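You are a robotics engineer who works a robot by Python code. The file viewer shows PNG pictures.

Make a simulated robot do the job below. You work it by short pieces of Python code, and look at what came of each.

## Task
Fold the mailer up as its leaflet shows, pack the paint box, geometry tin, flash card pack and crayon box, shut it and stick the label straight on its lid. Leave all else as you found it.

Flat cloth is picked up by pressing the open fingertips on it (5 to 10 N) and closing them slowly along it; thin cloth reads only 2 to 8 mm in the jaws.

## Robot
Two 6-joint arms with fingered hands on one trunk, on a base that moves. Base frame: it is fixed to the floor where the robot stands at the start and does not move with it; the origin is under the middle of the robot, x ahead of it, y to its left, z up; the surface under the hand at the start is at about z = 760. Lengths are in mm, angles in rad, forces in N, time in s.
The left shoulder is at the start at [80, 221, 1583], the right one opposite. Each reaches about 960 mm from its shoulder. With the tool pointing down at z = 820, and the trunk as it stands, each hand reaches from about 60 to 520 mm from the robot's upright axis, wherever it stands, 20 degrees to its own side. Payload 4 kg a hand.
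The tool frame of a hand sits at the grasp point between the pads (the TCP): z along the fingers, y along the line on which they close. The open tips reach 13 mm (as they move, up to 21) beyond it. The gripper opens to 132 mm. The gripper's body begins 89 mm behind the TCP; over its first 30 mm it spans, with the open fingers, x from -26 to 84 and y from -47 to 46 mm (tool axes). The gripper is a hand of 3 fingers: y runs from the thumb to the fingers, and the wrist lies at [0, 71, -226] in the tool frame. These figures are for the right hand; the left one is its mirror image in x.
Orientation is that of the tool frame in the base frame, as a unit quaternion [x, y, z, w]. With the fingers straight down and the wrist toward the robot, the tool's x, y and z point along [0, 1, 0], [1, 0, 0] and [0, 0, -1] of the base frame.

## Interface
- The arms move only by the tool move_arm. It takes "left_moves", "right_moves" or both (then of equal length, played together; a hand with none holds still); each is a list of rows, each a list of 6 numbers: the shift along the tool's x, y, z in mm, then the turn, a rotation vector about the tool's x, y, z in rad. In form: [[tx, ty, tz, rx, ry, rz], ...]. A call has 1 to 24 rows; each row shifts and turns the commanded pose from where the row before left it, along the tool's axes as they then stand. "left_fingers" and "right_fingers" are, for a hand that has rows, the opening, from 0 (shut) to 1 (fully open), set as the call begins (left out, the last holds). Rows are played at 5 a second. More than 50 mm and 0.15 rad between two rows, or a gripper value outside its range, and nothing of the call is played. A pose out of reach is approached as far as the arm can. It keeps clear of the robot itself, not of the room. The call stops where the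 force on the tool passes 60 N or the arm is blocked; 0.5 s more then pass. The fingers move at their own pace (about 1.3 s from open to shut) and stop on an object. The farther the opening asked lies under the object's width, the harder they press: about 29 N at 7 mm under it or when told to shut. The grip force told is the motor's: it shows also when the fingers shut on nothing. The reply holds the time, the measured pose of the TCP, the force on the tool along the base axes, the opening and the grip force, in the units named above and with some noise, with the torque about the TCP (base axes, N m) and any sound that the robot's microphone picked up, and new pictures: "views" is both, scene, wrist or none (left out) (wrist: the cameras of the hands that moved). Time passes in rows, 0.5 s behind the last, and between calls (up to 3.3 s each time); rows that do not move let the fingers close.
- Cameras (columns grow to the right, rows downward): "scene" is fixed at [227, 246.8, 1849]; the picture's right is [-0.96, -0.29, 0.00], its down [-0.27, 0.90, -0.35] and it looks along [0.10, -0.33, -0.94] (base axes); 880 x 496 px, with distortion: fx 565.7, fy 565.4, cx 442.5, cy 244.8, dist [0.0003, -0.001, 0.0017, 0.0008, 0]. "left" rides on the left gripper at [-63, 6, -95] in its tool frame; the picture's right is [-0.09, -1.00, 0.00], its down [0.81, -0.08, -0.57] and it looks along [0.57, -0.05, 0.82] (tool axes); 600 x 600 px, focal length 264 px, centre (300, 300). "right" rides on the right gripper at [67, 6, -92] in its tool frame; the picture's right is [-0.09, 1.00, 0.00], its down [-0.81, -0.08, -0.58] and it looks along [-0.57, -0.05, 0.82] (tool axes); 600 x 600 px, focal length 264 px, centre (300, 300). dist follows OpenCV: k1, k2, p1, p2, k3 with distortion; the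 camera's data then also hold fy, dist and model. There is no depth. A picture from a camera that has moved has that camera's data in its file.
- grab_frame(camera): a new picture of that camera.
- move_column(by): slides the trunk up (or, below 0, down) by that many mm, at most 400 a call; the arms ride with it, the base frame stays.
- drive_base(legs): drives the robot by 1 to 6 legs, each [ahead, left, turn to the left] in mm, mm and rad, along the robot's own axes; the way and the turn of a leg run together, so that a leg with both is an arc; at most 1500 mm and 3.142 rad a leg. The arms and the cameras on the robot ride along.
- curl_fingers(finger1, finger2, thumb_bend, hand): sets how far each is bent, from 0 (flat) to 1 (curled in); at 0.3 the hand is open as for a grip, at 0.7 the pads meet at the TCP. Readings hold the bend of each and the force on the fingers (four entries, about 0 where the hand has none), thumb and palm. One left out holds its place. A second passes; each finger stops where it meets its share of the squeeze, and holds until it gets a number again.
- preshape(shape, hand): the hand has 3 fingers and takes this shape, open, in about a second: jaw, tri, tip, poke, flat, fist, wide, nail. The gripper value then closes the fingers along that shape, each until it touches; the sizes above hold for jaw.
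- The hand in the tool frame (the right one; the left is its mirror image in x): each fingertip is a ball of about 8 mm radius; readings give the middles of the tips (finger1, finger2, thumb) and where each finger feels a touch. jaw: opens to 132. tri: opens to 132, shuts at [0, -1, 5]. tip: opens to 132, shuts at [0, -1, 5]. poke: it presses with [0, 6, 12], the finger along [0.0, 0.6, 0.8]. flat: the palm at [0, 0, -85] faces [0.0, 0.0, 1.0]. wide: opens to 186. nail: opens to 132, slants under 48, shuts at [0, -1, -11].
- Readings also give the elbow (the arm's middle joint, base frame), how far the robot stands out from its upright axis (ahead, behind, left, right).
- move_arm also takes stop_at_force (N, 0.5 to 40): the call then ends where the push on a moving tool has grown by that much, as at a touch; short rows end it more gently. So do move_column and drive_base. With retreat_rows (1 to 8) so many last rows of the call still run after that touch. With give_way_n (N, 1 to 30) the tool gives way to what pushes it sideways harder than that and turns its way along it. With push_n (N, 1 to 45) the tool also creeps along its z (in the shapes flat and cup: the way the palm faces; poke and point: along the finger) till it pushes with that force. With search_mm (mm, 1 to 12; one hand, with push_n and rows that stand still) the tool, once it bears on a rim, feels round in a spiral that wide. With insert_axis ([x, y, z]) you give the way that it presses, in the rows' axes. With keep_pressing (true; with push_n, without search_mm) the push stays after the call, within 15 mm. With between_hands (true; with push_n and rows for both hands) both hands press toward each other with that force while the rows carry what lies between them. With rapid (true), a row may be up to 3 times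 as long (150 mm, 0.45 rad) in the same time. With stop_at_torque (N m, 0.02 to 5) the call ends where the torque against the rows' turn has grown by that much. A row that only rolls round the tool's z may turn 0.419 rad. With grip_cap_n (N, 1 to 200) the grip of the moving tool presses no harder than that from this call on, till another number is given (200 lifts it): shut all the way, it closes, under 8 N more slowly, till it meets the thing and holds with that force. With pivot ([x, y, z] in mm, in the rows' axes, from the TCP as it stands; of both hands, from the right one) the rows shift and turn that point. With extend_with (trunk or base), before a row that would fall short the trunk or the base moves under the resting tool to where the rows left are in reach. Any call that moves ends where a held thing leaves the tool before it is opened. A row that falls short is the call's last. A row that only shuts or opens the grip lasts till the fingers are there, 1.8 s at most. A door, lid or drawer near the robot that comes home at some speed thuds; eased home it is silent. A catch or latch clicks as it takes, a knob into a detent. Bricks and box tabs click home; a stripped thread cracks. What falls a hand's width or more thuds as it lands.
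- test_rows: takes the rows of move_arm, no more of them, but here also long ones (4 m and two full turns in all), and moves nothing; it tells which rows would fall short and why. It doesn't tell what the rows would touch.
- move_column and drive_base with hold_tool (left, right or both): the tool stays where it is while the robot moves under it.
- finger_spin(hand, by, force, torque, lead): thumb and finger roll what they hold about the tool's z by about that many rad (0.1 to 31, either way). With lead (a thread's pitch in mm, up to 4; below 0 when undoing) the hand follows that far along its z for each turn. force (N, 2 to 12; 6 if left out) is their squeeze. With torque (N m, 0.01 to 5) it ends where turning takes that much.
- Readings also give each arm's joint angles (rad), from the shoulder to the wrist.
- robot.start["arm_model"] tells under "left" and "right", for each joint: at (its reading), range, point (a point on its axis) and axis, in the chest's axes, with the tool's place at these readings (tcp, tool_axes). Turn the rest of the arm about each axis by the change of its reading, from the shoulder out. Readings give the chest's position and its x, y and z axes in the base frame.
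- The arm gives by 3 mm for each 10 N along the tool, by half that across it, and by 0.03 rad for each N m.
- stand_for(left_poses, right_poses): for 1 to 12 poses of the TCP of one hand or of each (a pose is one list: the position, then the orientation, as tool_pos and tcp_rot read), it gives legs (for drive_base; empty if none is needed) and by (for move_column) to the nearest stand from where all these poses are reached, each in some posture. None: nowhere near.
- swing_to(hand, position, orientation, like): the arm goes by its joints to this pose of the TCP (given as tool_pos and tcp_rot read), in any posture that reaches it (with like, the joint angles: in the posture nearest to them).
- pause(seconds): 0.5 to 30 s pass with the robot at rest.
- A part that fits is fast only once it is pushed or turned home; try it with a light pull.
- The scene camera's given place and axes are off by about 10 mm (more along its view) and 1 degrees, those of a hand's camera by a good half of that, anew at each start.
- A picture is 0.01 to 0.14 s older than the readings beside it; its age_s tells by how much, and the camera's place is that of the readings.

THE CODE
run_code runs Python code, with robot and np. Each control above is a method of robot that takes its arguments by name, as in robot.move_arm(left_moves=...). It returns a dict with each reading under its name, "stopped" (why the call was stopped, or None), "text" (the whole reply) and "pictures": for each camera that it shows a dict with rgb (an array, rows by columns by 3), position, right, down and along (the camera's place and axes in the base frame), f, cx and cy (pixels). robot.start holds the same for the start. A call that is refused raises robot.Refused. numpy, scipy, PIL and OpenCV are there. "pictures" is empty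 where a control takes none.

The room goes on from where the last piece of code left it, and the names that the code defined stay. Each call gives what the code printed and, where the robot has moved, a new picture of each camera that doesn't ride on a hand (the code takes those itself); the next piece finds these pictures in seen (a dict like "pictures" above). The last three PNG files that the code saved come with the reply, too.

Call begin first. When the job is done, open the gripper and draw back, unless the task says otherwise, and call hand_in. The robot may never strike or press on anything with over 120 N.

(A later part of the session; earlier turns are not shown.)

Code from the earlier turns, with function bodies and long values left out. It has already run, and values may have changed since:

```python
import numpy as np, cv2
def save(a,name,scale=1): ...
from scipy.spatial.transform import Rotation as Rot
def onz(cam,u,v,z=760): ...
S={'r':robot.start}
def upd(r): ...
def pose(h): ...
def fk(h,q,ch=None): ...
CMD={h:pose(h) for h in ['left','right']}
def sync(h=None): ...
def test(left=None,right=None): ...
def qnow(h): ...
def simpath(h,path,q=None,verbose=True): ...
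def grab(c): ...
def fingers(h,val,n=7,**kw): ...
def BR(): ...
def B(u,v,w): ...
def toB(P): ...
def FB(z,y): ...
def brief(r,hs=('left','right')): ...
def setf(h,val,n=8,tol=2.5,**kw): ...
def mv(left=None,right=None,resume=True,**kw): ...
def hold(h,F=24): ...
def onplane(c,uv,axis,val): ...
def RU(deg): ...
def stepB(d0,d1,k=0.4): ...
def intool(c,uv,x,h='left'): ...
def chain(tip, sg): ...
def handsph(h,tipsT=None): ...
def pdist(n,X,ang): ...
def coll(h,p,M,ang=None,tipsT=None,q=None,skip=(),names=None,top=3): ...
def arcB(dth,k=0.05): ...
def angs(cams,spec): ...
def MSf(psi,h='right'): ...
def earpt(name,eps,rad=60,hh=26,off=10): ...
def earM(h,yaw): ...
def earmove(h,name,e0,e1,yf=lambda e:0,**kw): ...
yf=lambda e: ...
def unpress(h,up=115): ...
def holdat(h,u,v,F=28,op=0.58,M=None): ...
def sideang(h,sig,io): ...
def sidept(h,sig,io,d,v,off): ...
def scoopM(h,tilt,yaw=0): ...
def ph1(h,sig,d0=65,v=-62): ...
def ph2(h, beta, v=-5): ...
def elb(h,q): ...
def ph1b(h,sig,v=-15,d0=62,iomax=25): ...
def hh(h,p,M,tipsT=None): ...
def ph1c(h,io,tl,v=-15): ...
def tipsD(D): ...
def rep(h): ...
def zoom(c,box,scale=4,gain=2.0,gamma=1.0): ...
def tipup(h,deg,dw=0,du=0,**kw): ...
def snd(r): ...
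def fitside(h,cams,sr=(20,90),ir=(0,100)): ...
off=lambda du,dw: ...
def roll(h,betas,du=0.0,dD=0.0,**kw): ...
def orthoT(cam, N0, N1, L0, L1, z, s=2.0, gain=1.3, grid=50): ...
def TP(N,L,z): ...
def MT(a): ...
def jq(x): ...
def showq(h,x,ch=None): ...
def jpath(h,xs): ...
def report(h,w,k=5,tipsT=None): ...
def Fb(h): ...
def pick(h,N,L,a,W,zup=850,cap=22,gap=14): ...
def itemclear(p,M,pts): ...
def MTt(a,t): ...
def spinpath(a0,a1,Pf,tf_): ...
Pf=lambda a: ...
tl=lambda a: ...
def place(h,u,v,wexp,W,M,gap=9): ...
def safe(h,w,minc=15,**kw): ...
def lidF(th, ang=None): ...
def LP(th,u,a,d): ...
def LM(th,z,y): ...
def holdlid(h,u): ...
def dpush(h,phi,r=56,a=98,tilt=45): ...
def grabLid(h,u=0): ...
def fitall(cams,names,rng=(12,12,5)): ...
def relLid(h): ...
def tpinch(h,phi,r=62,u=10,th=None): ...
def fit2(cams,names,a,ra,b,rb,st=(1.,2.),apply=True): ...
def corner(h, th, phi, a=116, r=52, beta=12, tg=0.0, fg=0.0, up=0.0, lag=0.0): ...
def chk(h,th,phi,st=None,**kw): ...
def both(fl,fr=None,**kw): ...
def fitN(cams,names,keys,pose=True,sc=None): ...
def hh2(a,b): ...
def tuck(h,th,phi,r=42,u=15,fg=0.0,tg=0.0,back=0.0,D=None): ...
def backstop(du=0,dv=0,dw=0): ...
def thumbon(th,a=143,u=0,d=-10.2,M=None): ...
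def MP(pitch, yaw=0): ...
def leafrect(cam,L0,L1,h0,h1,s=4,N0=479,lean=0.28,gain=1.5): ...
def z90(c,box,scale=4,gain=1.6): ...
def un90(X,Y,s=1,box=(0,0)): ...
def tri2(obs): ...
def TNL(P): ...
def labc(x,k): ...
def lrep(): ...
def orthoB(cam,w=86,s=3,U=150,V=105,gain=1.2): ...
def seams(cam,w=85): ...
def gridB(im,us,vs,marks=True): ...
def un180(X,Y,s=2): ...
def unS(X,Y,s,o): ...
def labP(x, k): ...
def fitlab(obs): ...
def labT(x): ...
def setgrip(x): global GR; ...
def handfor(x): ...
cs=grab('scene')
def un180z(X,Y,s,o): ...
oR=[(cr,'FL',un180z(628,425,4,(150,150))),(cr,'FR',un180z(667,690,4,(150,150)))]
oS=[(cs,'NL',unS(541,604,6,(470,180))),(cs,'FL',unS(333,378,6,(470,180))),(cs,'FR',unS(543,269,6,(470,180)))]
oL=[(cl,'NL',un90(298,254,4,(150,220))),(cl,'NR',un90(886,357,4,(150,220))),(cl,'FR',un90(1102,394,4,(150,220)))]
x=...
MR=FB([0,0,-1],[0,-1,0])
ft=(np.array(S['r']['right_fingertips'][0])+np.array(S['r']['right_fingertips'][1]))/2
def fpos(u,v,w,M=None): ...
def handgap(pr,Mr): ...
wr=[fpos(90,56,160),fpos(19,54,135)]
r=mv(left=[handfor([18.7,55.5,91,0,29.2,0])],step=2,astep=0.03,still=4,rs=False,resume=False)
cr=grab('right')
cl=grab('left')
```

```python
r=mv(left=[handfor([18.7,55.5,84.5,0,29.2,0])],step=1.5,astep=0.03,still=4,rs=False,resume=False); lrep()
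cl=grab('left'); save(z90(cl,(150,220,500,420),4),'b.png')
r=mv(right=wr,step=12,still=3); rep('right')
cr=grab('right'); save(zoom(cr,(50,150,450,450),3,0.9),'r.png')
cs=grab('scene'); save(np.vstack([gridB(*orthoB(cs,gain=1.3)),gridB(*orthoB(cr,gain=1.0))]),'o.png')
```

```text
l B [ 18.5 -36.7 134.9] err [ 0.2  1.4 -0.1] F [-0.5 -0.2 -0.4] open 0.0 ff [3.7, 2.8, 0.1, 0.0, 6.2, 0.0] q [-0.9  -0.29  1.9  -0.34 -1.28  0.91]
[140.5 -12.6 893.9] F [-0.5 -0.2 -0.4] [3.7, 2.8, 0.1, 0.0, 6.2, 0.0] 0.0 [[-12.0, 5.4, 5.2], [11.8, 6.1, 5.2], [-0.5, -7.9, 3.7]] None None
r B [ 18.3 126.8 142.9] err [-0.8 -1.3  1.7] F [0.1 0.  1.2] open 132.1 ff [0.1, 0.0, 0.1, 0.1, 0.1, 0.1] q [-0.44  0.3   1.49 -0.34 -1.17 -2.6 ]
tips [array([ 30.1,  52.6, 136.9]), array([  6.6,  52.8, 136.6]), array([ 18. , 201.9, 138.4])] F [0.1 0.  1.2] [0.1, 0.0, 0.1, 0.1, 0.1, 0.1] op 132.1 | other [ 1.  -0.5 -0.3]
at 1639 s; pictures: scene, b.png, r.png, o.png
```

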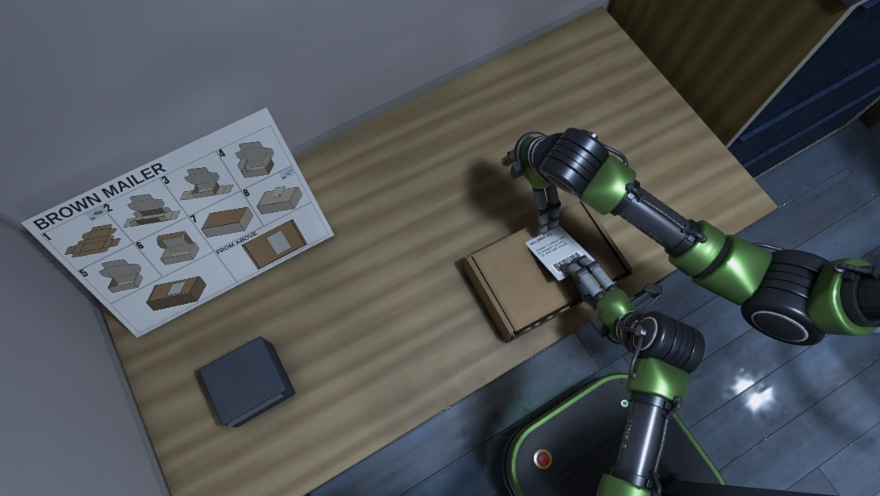

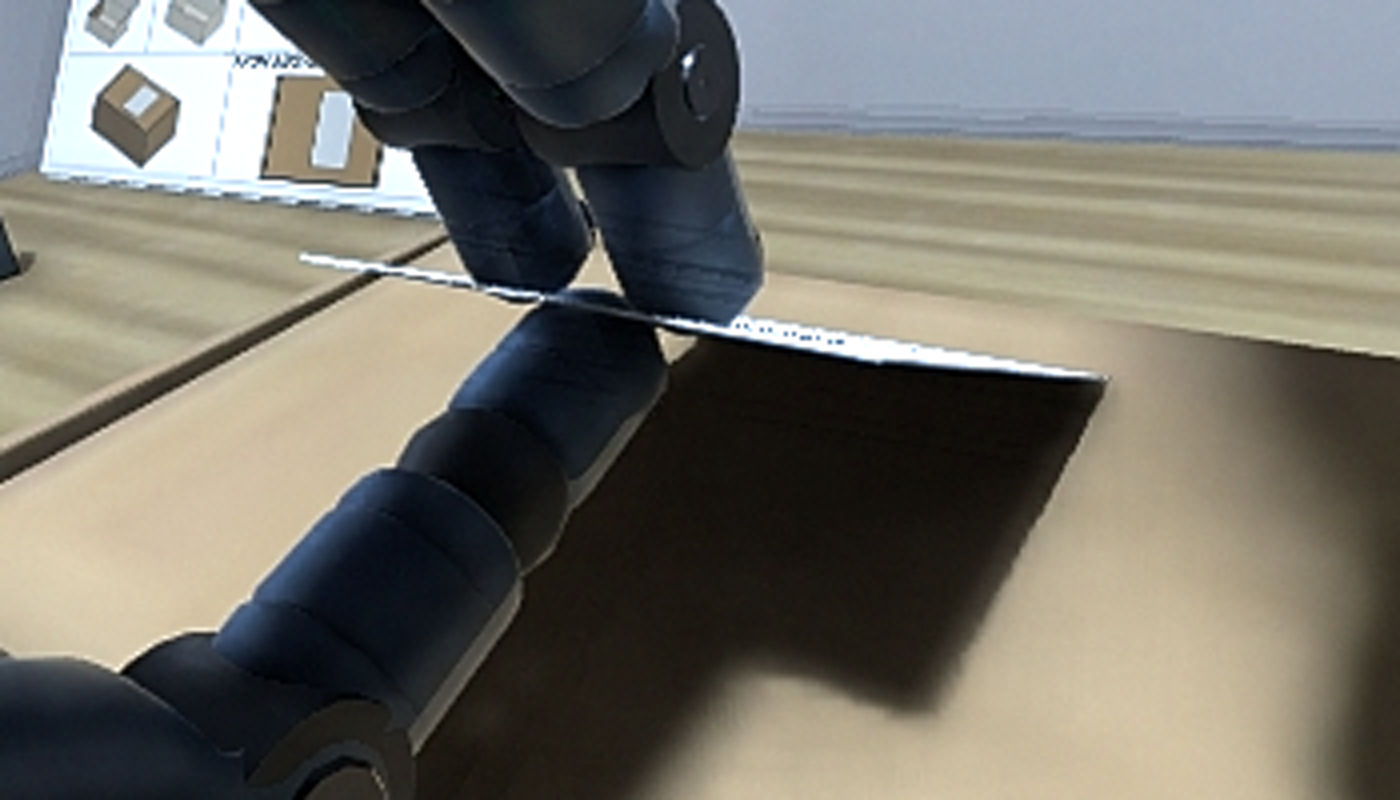

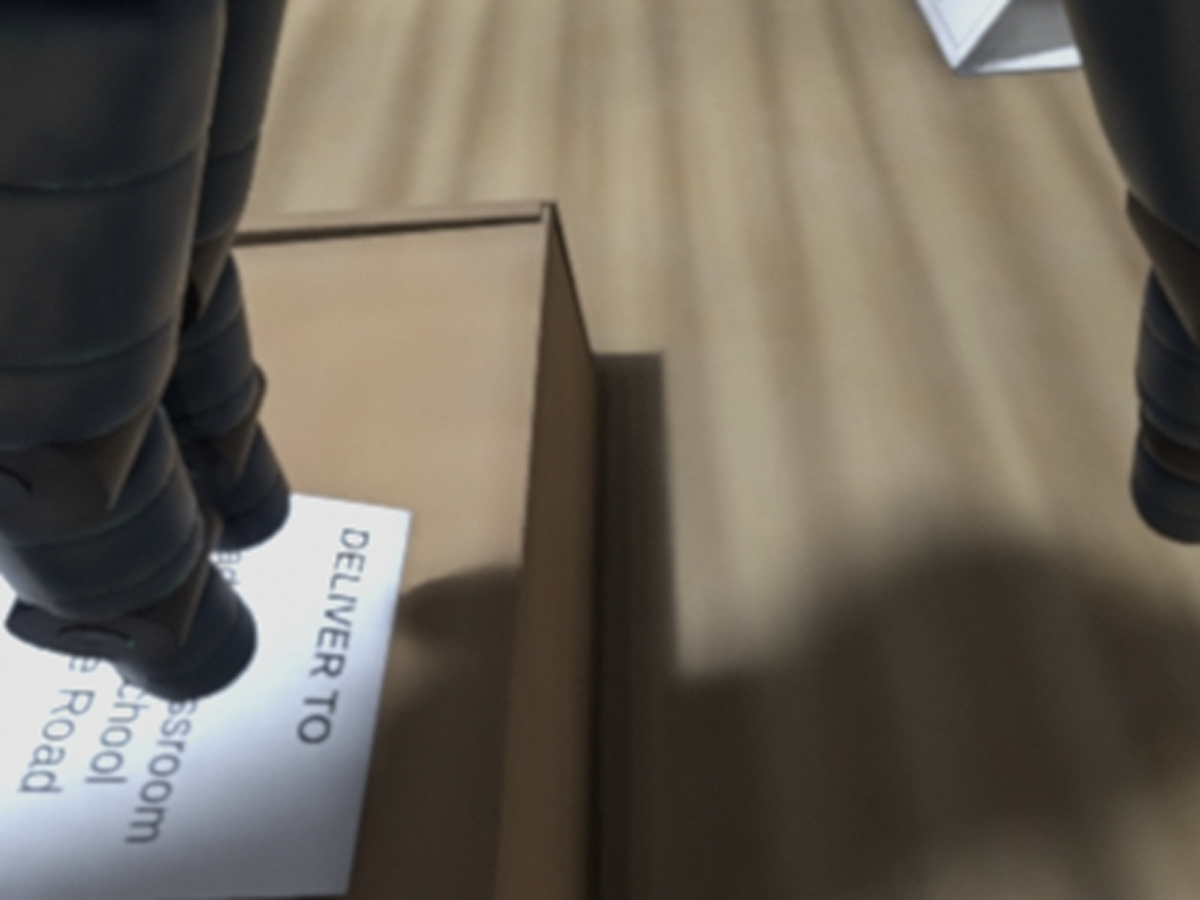

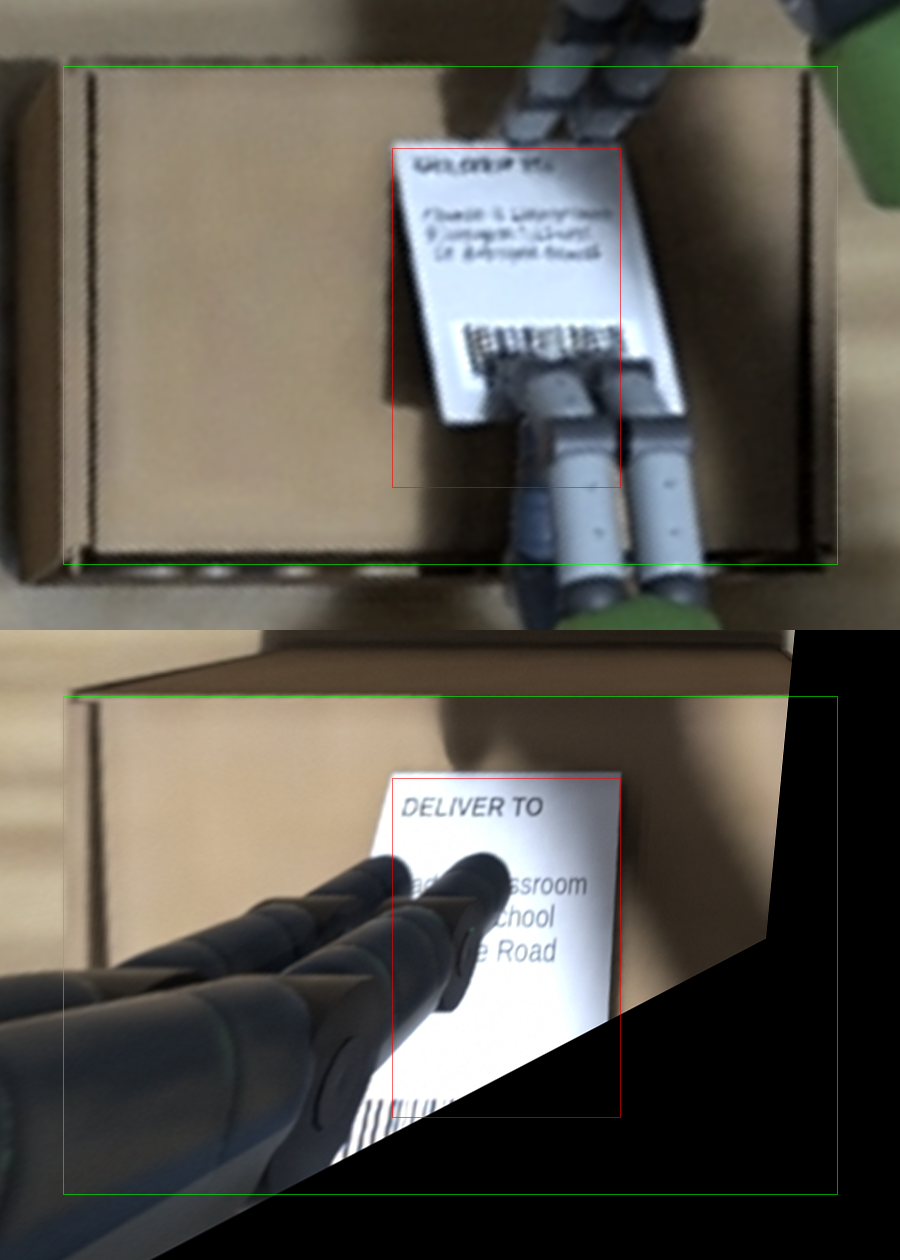

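```python
r=mv(right=[fpos(19,53,106)],step=6,still=3,quiet=True); rep('right')
wv=103
while wv>88:
    r=mv(right=[fpos(19,53,wv)],step=2,still=3,quiet=True,rs=False); rep('right'); print('   left',S['r']['left_finger forces'],snd(r))
    ff=S['r']['right_finger forces']; F=ff[0]+ff[1]
    if F>3.5: break
    wv-=2 if F<0.5 else 1
cr=grab('right'); cl=grab('left'); save(z90(cl,(150,200,500,420),4),'b.png'); save(zoom(cr,(0,200,400,500),3,0.9),'r.png')
```

```text
tips [array([ 29.1,  52.4, 108.3]), array([  5.6,  52.7, 108.1]), array([ 17. , 201.8, 110. ])] F [ 0.1  0.1 -1.2] [0.0, 0.0, 0.0, 0.0, 0.0, 0.0] op 132.1 | other [-0.4  0.1 -0.1]
tips [array([ 29.9,  52.8, 104.3]), array([  6.4,  53.1, 104.1]), array([ 17.8, 202.2, 106. ])] F [-0.2 -0.4 -1.1] [0.0, 0.1, 0.0, 0.0, 0.1, 0.0] op 132.1 | other [-0.1  0.5  0.7]
   left [3.7, 2.8, 0.1, 0.1, 6.3, 0.1] None
tips [array([ 30.4,  52.9, 103. ]), array([  6.9,  53.2, 102.8]), array([ 18.3, 202.3, 104.7])] F [-0.   0.4  0.6] [0.1, 0.0, 0.0, 0.1, 0.0, 0.1] op 132.1 | other [-0.9 -0.4 -0.1]
   left [3.6, 2.8, 0.0, 0.0, 6.3, 0.0] None
tips [array([ 30.2,  50.9, 101.6]), array([  6.7,  51.2, 101.3]), array([ 18.1, 200.3, 103.1])] F [ 0.4 -0.2 -0.1] [0.1, 0.0, 0.1, 0.0, 0.1, 0.0] op 132.1 | other [ 0.1  0.8 -0.4]
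   left [3.5, 2.8, 0.0, 0.0, 6.3, 0.1] None
tips [array([29. , 52. , 99.8]), array([ 5.5, 52.2, 99.6]), array([ 16.8, 201.3, 101.3])] F [-0.   0.6  0.9] [0.0, 0.5, 0.0, 0.0, 0.1, 0.0] op 132.1 | other [-0.3 -0.6 -0.8]
   left [3.6, 2.7, 0.0, 0.1, 6.3, 0.0] None
tips [array([ 29.7,  51.8, 100.6]), array([  4.9,  51.9, 101.3]), array([ 17. , 200.9, 100.8])] F [ 0.1 -0.4  0.9] [0.0, 0.9, 0.0, 0.0, 0.0, 0.0] op 131.3 | other [0.3 0.  0.6]
   left [3.6, 2.7, 0.0, 0.0, 6.4, 0.0] None
tips [array([ 30.7,  52.5, 101. ]), array([  6.3,  53.2, 101.4]), array([ 18.4, 202.2, 100.3])] F [-0.1  0.5  3.5] [2.7, 0.1, 0.0, 0.0, 0.0, 0.1] op 131.8 | other [-0.3  0.1 -0.5]
   left [3.5, 2.7, 0.0, 0.0, 6.6, 0.1] None
tips [array([ 30.7,  53.1, 100.3]), array([  6.2,  53.4, 100.9]), array([ 17.9, 202.5,  99.8])] F [0.6 1.2 4.5] [3.5, 0.3, 0.1, 0.1, 0.0, 0.1] op 131.8 | other [-0.1 -0.6  0. ]
   left [3.4, 2.7, 0.1, 0.0, 6.6, 0.1] None
at 1647 s; pictures: scene, b.png, r.png
```

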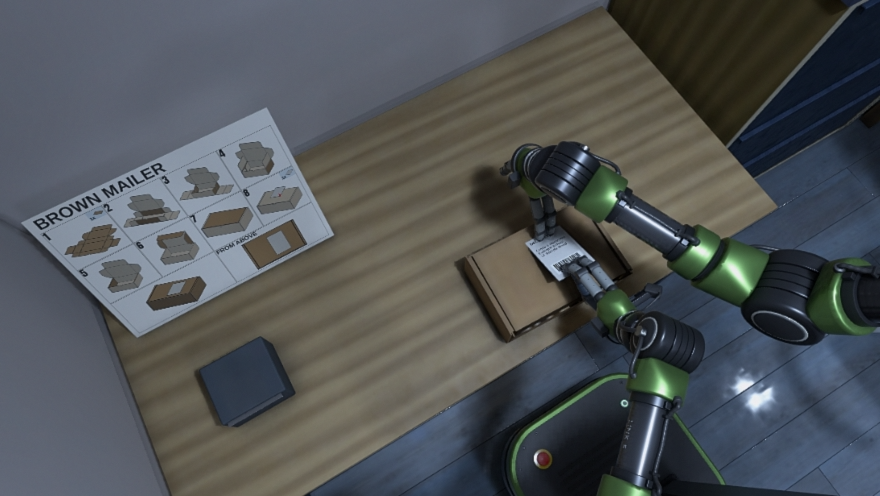

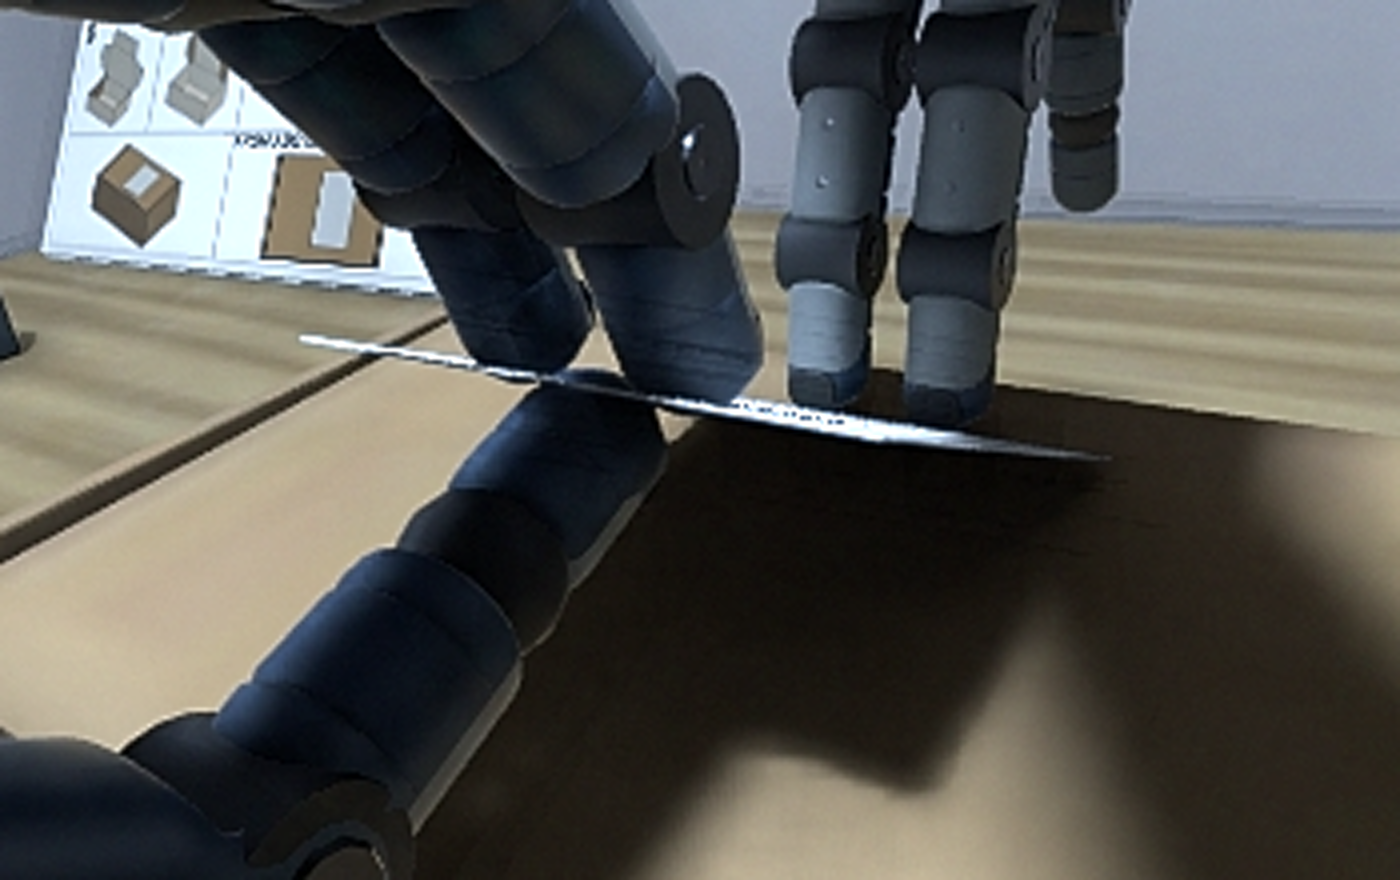

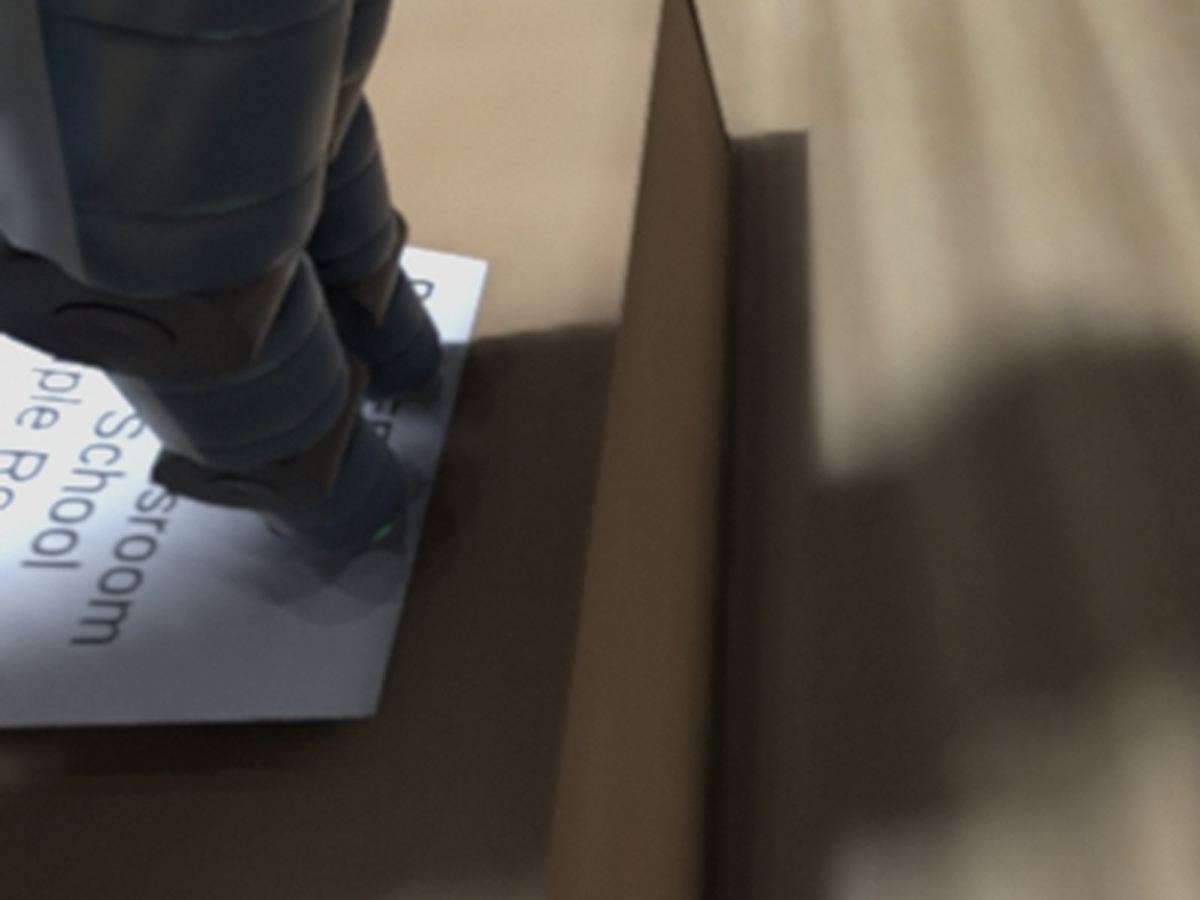

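```python
r=upd(robot.move_arm(right_moves=[[0]*6]*5,push_n=4,keep_pressing=True)); rep('right'); print(r['stopped'])
r=fingers('left',16/132,7); lrep(); rep('right')
tl=np.array(S['r']['left_fingertips'][2]); 
pL,ML=pose('left'); print('thumb',toB(pL+ML@tl).round(1))
FARV,FARW=57.4,85.5
def under(phi,pitch,s=102,u=18.5):
    f=np.radians(phi); c=B(u,FARV-s*np.cos(f)-8*np.sin(f),FARW+s*np.sin(f)-8*np.cos(f))
    M=Rot.from_rotvec(-BR()[:,0]*np.radians(pitch-22.8)).as_matrix()@MLH
    return c-M@tl,M
MLH=CMD['left'][1].copy(); print('pitch now',np.degrees(np.arcsin(-MLH[2,2])))
for phi,pt in ((25,23),(22,30),(18,38),(15,45),(13,50)):
    pp,MM=under(phi,pt); print(phi,pt,toB(pp+MM@tl).round(1),np.degrees(np.arcsin(-MM[2,2])).round(1),coll('left',pp,MM,top=2))
cl=grab('left'); save(z90(cl,(150,200,500,420),4),'b.png')
```

```text
tips [array([30. , 51.8, 98.6]), array([ 5.5, 52.1, 99.2]), array([ 17.2, 201.1,  97.7])] F [0.5 1.  3.5] [1.6, 2.1, 0.0, 0.0, 0.0, 0.0] op 131.7 | other [ 0.4 -0.7  0.6]
None
[140.6 -12.4 893.9] F [ 0.4 -0.5 -0.4] [0.1, 0.0, 0.0, 0.0, 0.4, 0.0] 17.9 [[-12.1, 16.0, 4.5], [12.1, 16.2, 4.8], [0.0, -18.3, 4.8]] None None
tips [array([29.9, 52.6, 97.5]), array([ 6.1, 52.3, 97.5]), array([ 17.2, 200.8,  96.9])] F [0.2 0.9 2.7] [0.0, 3.5, 0.0, 0.0, 0.0, 0.1] op 131.7 | other [ 0.4 -0.5 -0.4]
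thumb [ 19.1 -39.2 116.2]
pitch now 22.924303848892233
25 23 [ 18.5 -38.4 121.4] 23.1 [(16, 'F', 'th_4'), (18, 'Lid', 'th_4')]
22 30 [ 18.5 -40.2 116.3] 30.1 [(18, 'F', 'th_4'), (19, 'Lid', 'th_5')]
18 38 [ 18.5 -42.1 109.4] 38.1 [(16, 'Lid', 'th_9'), (19, 'T', 'th_6')]
15 45 [ 18.5 -43.2 104.2] 45.1 [(11, 'Lid', 'th_9'), (17, 'T', 'th_6')]
13 50 [ 18.5 -43.8 100.7] 50.1 [(7, 'Lid', 'th_9'), (16, 'T', 'th_7')]
at 1651 s; pictures: scene, b.png
```

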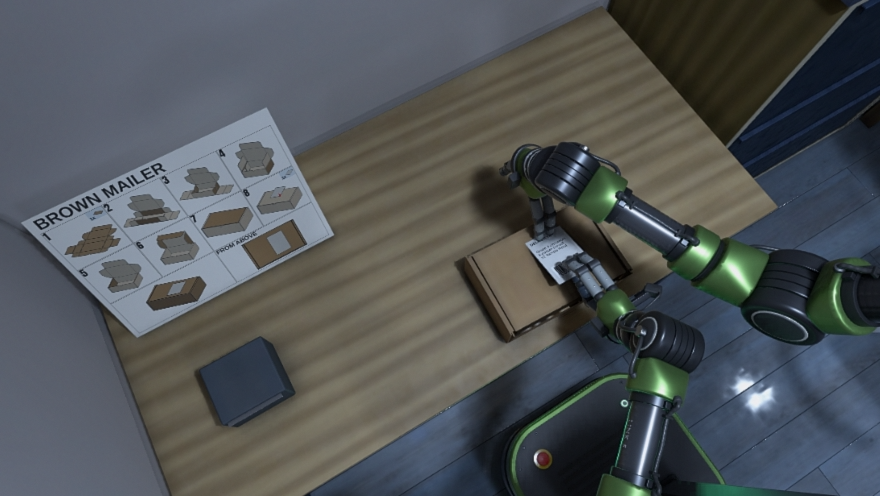

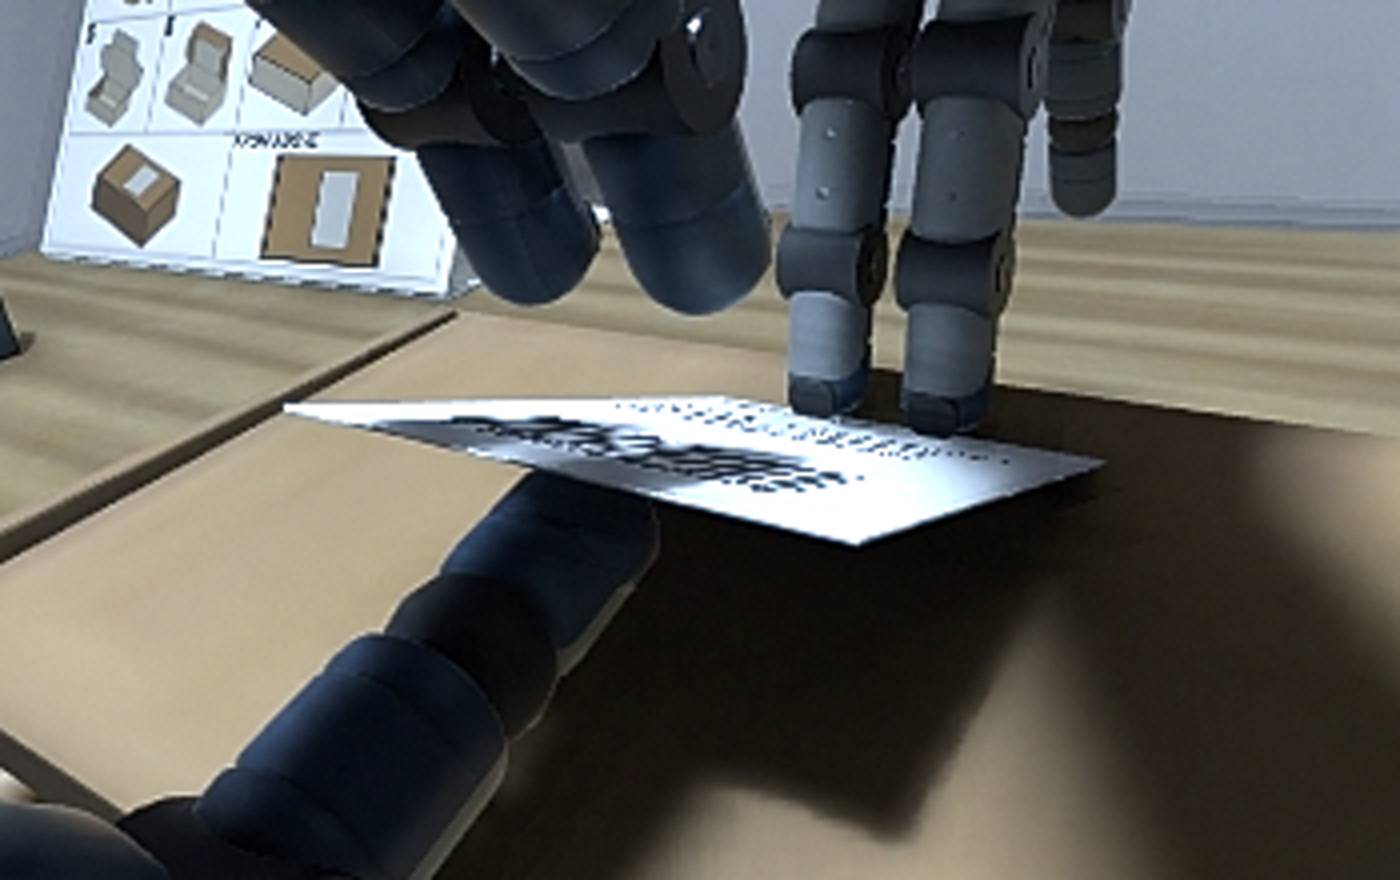

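```python
wl=[under(21,27),under(18,33),under(15,38)]
for pp,MM in wl+[(wl[-1][0]-BR()[:,1]*12,wl[-1][1])]: print(coll('left',pp,MM,top=2))
_=test(left=wl)
qs=simpath('left',wl); PLs=fk('left',qs[-1])[2]; PRs=fk('right',qnow('right'))[2]
seg=[PRs[3]+(PRs[5]-PRs[3])*k for k in np.linspace(0,1,20)]
print('wrist-forearm',min(np.linalg.norm(s_-PLs[5]) for s_ in seg).round(), 'now',min(np.linalg.norm(s_-fk('left',qnow('left'))[2][5]) for s_ in seg).round())
for x_ in wl:
    r=mv(left=[x_],step=1.5,astep=0.025,still=2,rs=False,resume=False,quiet=True); lrep(); rep('right')
cl=grab('left'); save(z90(cl,(150,200,500,450),4),'b.png')
cr=grab('right'); cs=grab('scene'); save(np.vstack([gridB(*orthoB(cs,gain=1.3)),gridB(*orthoB(cr,gain=1.0))]),'o.png')
```

```text
[(14, 'F', 'th_4'), (16, 'Lid', 'th_5')]
[(14, 'Lid', 'th_6'), (15, 'F', 'th_4')]
[(11, 'Lid', 'th_9'), (13, 'T', 'th_6')]
[(11, 'Lid', 'th_9'), (13, 'T', 'th_7')]
every row is in reach
left fingertips at the last pose, as now bent (base frame): [[99.0, -124.0, 890.0], [116.0, -106.0, 889.0], [91.0, -101.0, 864.0]]
wrist-forearm 112.0 now 141.0
[140.9 -11.7 891.9] F [ 0.  -0.7 -1. ] [0.0, 0.0, 0.1, 0.0, 0.5, 0.0] 18.0 [[-12.1, 16.0, 4.5], [12.1, 16.2, 4.8], [0.0, -18.3, 4.8]] None None
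tips [array([30.4, 52.6, 97.9]), array([ 6.6, 52.3, 98.2]), array([ 17.8, 201.8,  97.6])] F [0.7 2.1 3.8] [0.3, 3.7, 0.1, 0.0, 0.0, 0.1] op 131.3 | other [ 0.  -0.7 -1. ]
[142.4 -11.2 885.9] F [-0.5 -0.8 -0.7] [0.0, 0.1, 0.0, 0.0, 0.4, 0.0] 15.2 [[-12.1, 16.0, 4.5], [12.1, 16.2, 4.8], [0.6, -17.5, 5.5]] None None
tips [array([30.1, 52.3, 95.2]), array([ 6.3, 52. , 95.5]), array([ 17.5, 201.5,  94.9])] F [0.8 1.4 3.2] [1.0, 2.9, 0.0, 0.0, 0.0, 0.0] op 131.8 | other [-0.5 -0.8 -0.7]
[142.7 -14.5 880.9] F [-0.2  0.2  0. ] [0.1, 0.0, 0.1, 0.1, 0.3, 0.1] 17.0 [[-12.1, 16.0, 4.5], [12.1, 16.2, 4.8], [0.1, -17.8, 3.9]] None None
tips [array([30.1, 52.6, 94.8]), array([ 6.3, 52.3, 95.1]), array([ 17.8, 201.8,  94.5])] F [-0.3  2.1  4.2] [0.1, 3.8, 0.0, 0.1, 0.0, 0.0] op 131.2 | other [-0.2  0.2  0. ]
at 1656 s; pictures: scene, b.png, o.png
```

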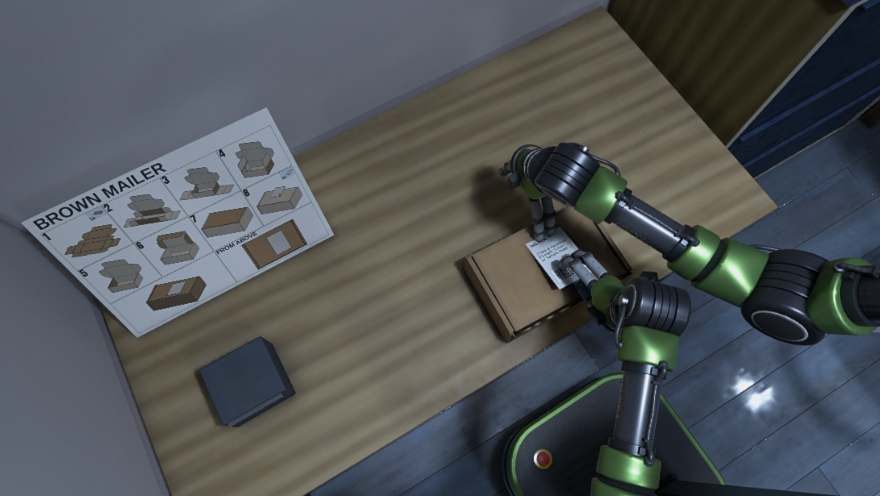

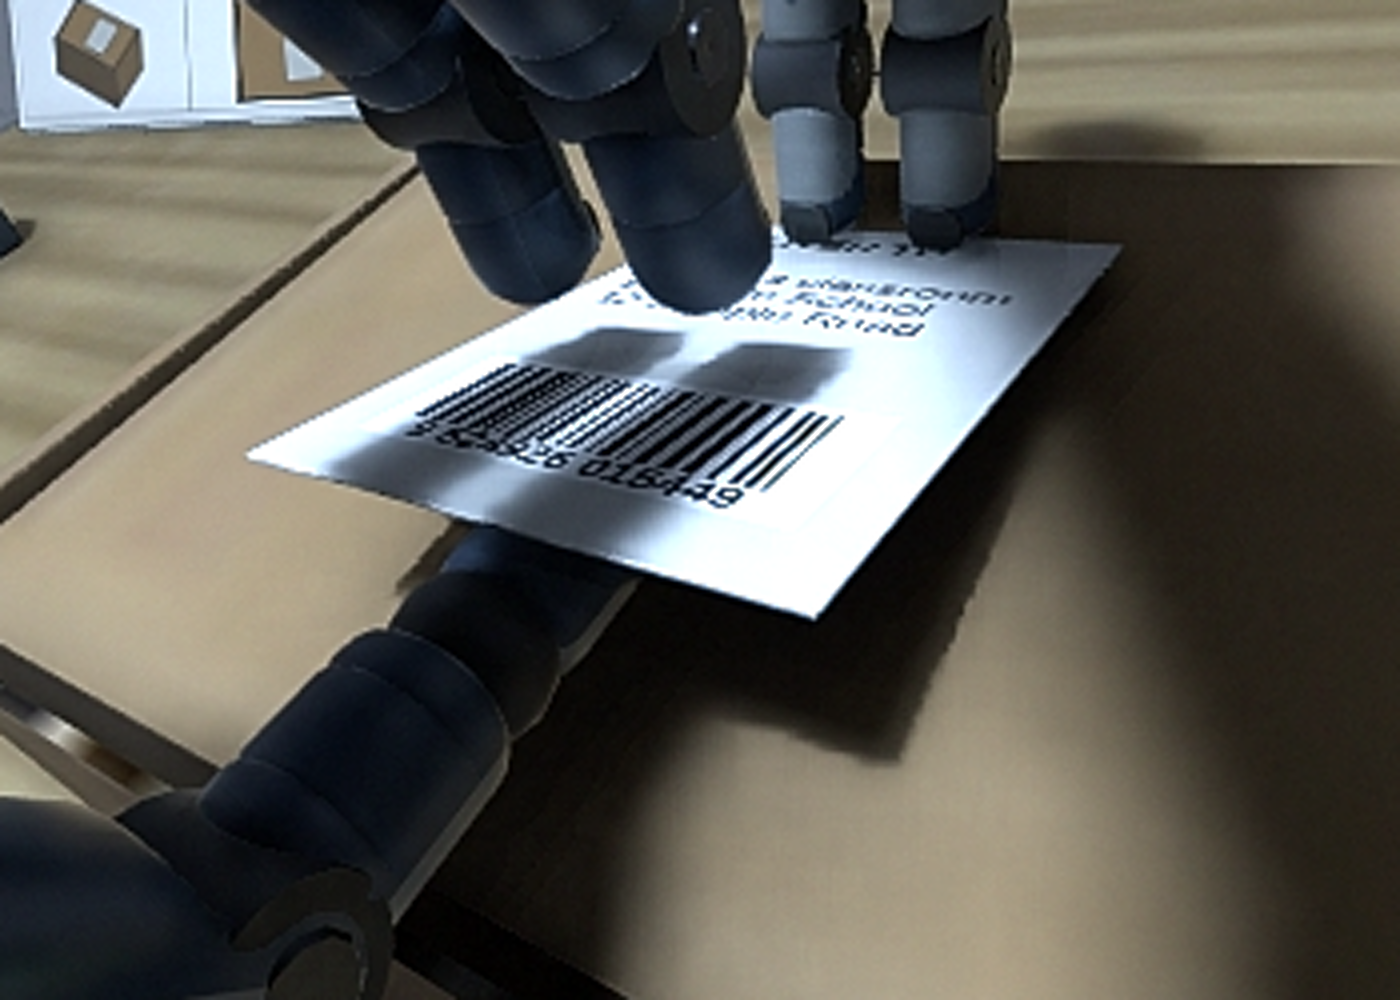

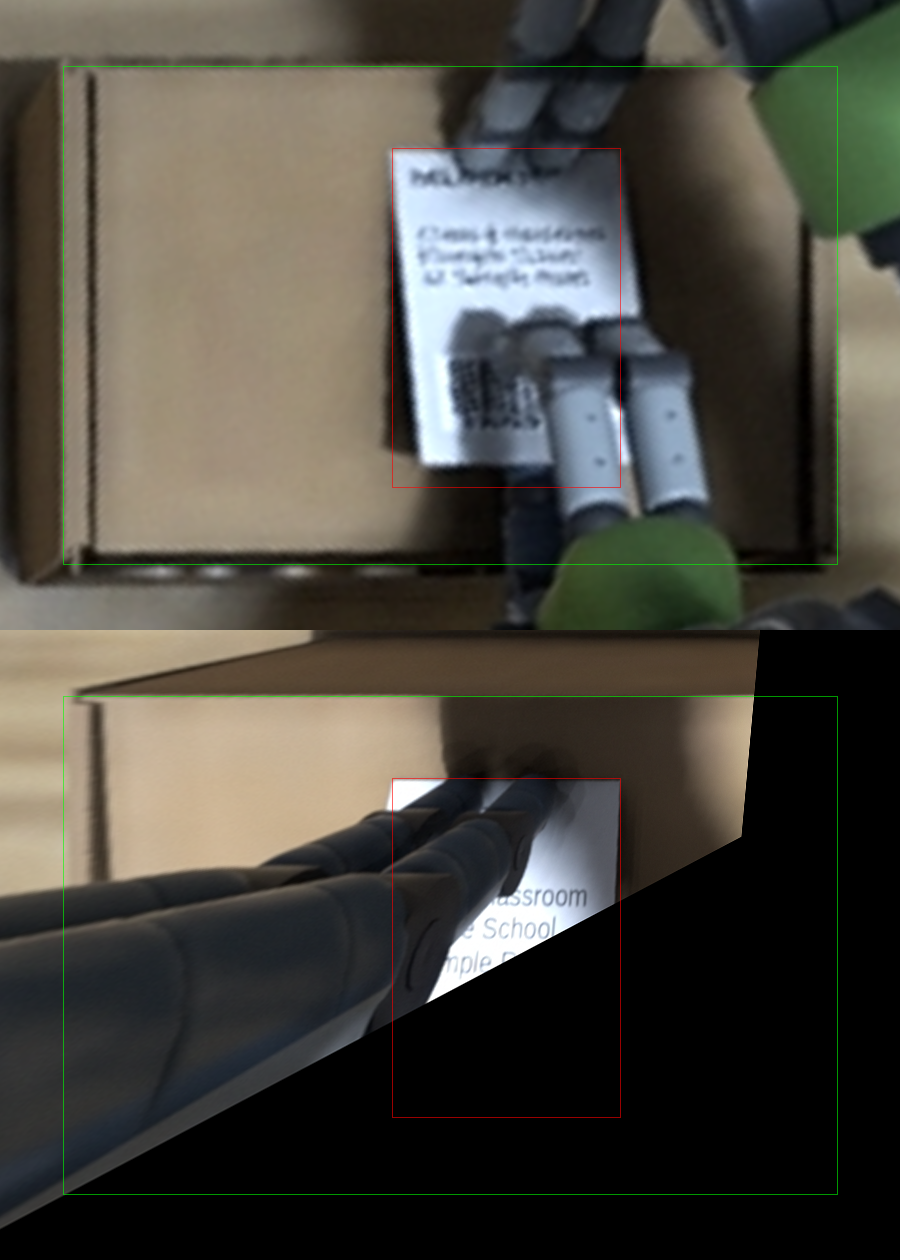

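```python
sync('right')
r=mv(right=[fpos(18.5,52.4,101),fpos(18.5,47.5,102),fpos(18.5,47.5,98.5)],step=2,still=2,quiet=True,rs=False); rep('right')
r=upd(robot.move_arm(right_moves=[[0]*6]*7,push_n=4,keep_pressing=True)); rep('right'); print(r['stopped'])
pp,MM=under(15,38)
for d,dw in ((5,0),(10,-1),(14,-2)):
    r=mv(left=[(pp-BR()[:,1]*d+np.array([0,0,dw]),MM)],step=1.2,astep=0.025,still=1,rs=False,resume=False,quiet=True); lrep(); rep('right')
cl=grab('left'); save(z90(cl,(150,200,500,450),4),'b.png')
cr=grab('right'); cs=grab('scene'); save(np.vstack([gridB(*orthoB(cs,gain=1.3)),gridB(*orthoB(cr,gain=1.0))]),'o.png')
```

```text
tips [array([30.8, 48.4, 97.8]), array([ 6.5, 47.3, 98.2]), array([ 18.1, 196.7, 100.1])] F [0.2 0.6 0.1] [0.1, 0.0, 0.0, 0.0, 0.1, 0.0] op 131.4 | other [0.3 0.8 0.8]
tips [array([31.2, 47.9, 95.7]), array([ 7.3, 47.5, 96.8]), array([ 18.5, 196.9,  97.7])] F [1.5 1.9 4.4] [3.2, 0.8, 0.0, 0.1, 0.1, 0.1] op 131.4 | other [-0.   0.3  0.4]
None
[138.6 -12.1 879.7] F [ 0.4  0.7 -0.1] [0.0, 0.1, 0.0, 0.0, 0.6, 0.0] 15.8 [[-12.1, 16.0, 4.5], [12.1, 16.2, 4.8], [-0.2, -16.8, 3.6]] None None
tips [array([31. , 47.6, 95.3]), array([ 7.1, 47.2, 96.5]), array([ 18.3, 196.7,  97.4])] F [-0.6  1.   3.5] [0.9, 2.6, 0.0, 0.0, 0.1, 0.0] op 132.0 | other [ 0.4  0.7 -0.1]
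[131.3 -13.3 880.8] F [-0.4  0.8 -0.5] [0.1, 0.0, 0.0, 0.0, 0.4, 0.1] 17.6 [[-12.1, 16.0, 4.5], [12.1, 16.2, 4.8], [-0.2, -16.8, 3.6]] None None
tips [array([29.6, 50.3, 94.7]), array([ 5.7, 49.9, 95.8]), array([ 16.9, 199.3,  96.4])] F [0.2 0.9 2.4] [0.8, 2.4, 0.0, 0.0, 0.0, 0.0] op 131.3 | other [-0.4  0.8 -0.5]
[129.  -11.3 879.7] F [-1.   0.3 -0.3] [0.1, 0.0, 0.0, 0.0, 0.4, 0.0] 15.6 [[-12.1, 16.0, 4.5], [12.1, 16.2, 4.8], [-0.2, -16.8, 3.6]] None None
tips [array([29.2, 50.1, 94.3]), array([ 5.4, 49.8, 95.4]), array([ 16.9, 199.2,  96.3])] F [-0.2  0.9  3. ] [2.0, 1.5, 0.0, 0.0, 0.1, 0.1] op 131.5 | other [-1.   0.3 -0.3]
at 1665 s; pictures: scene, b.png, o.png
```

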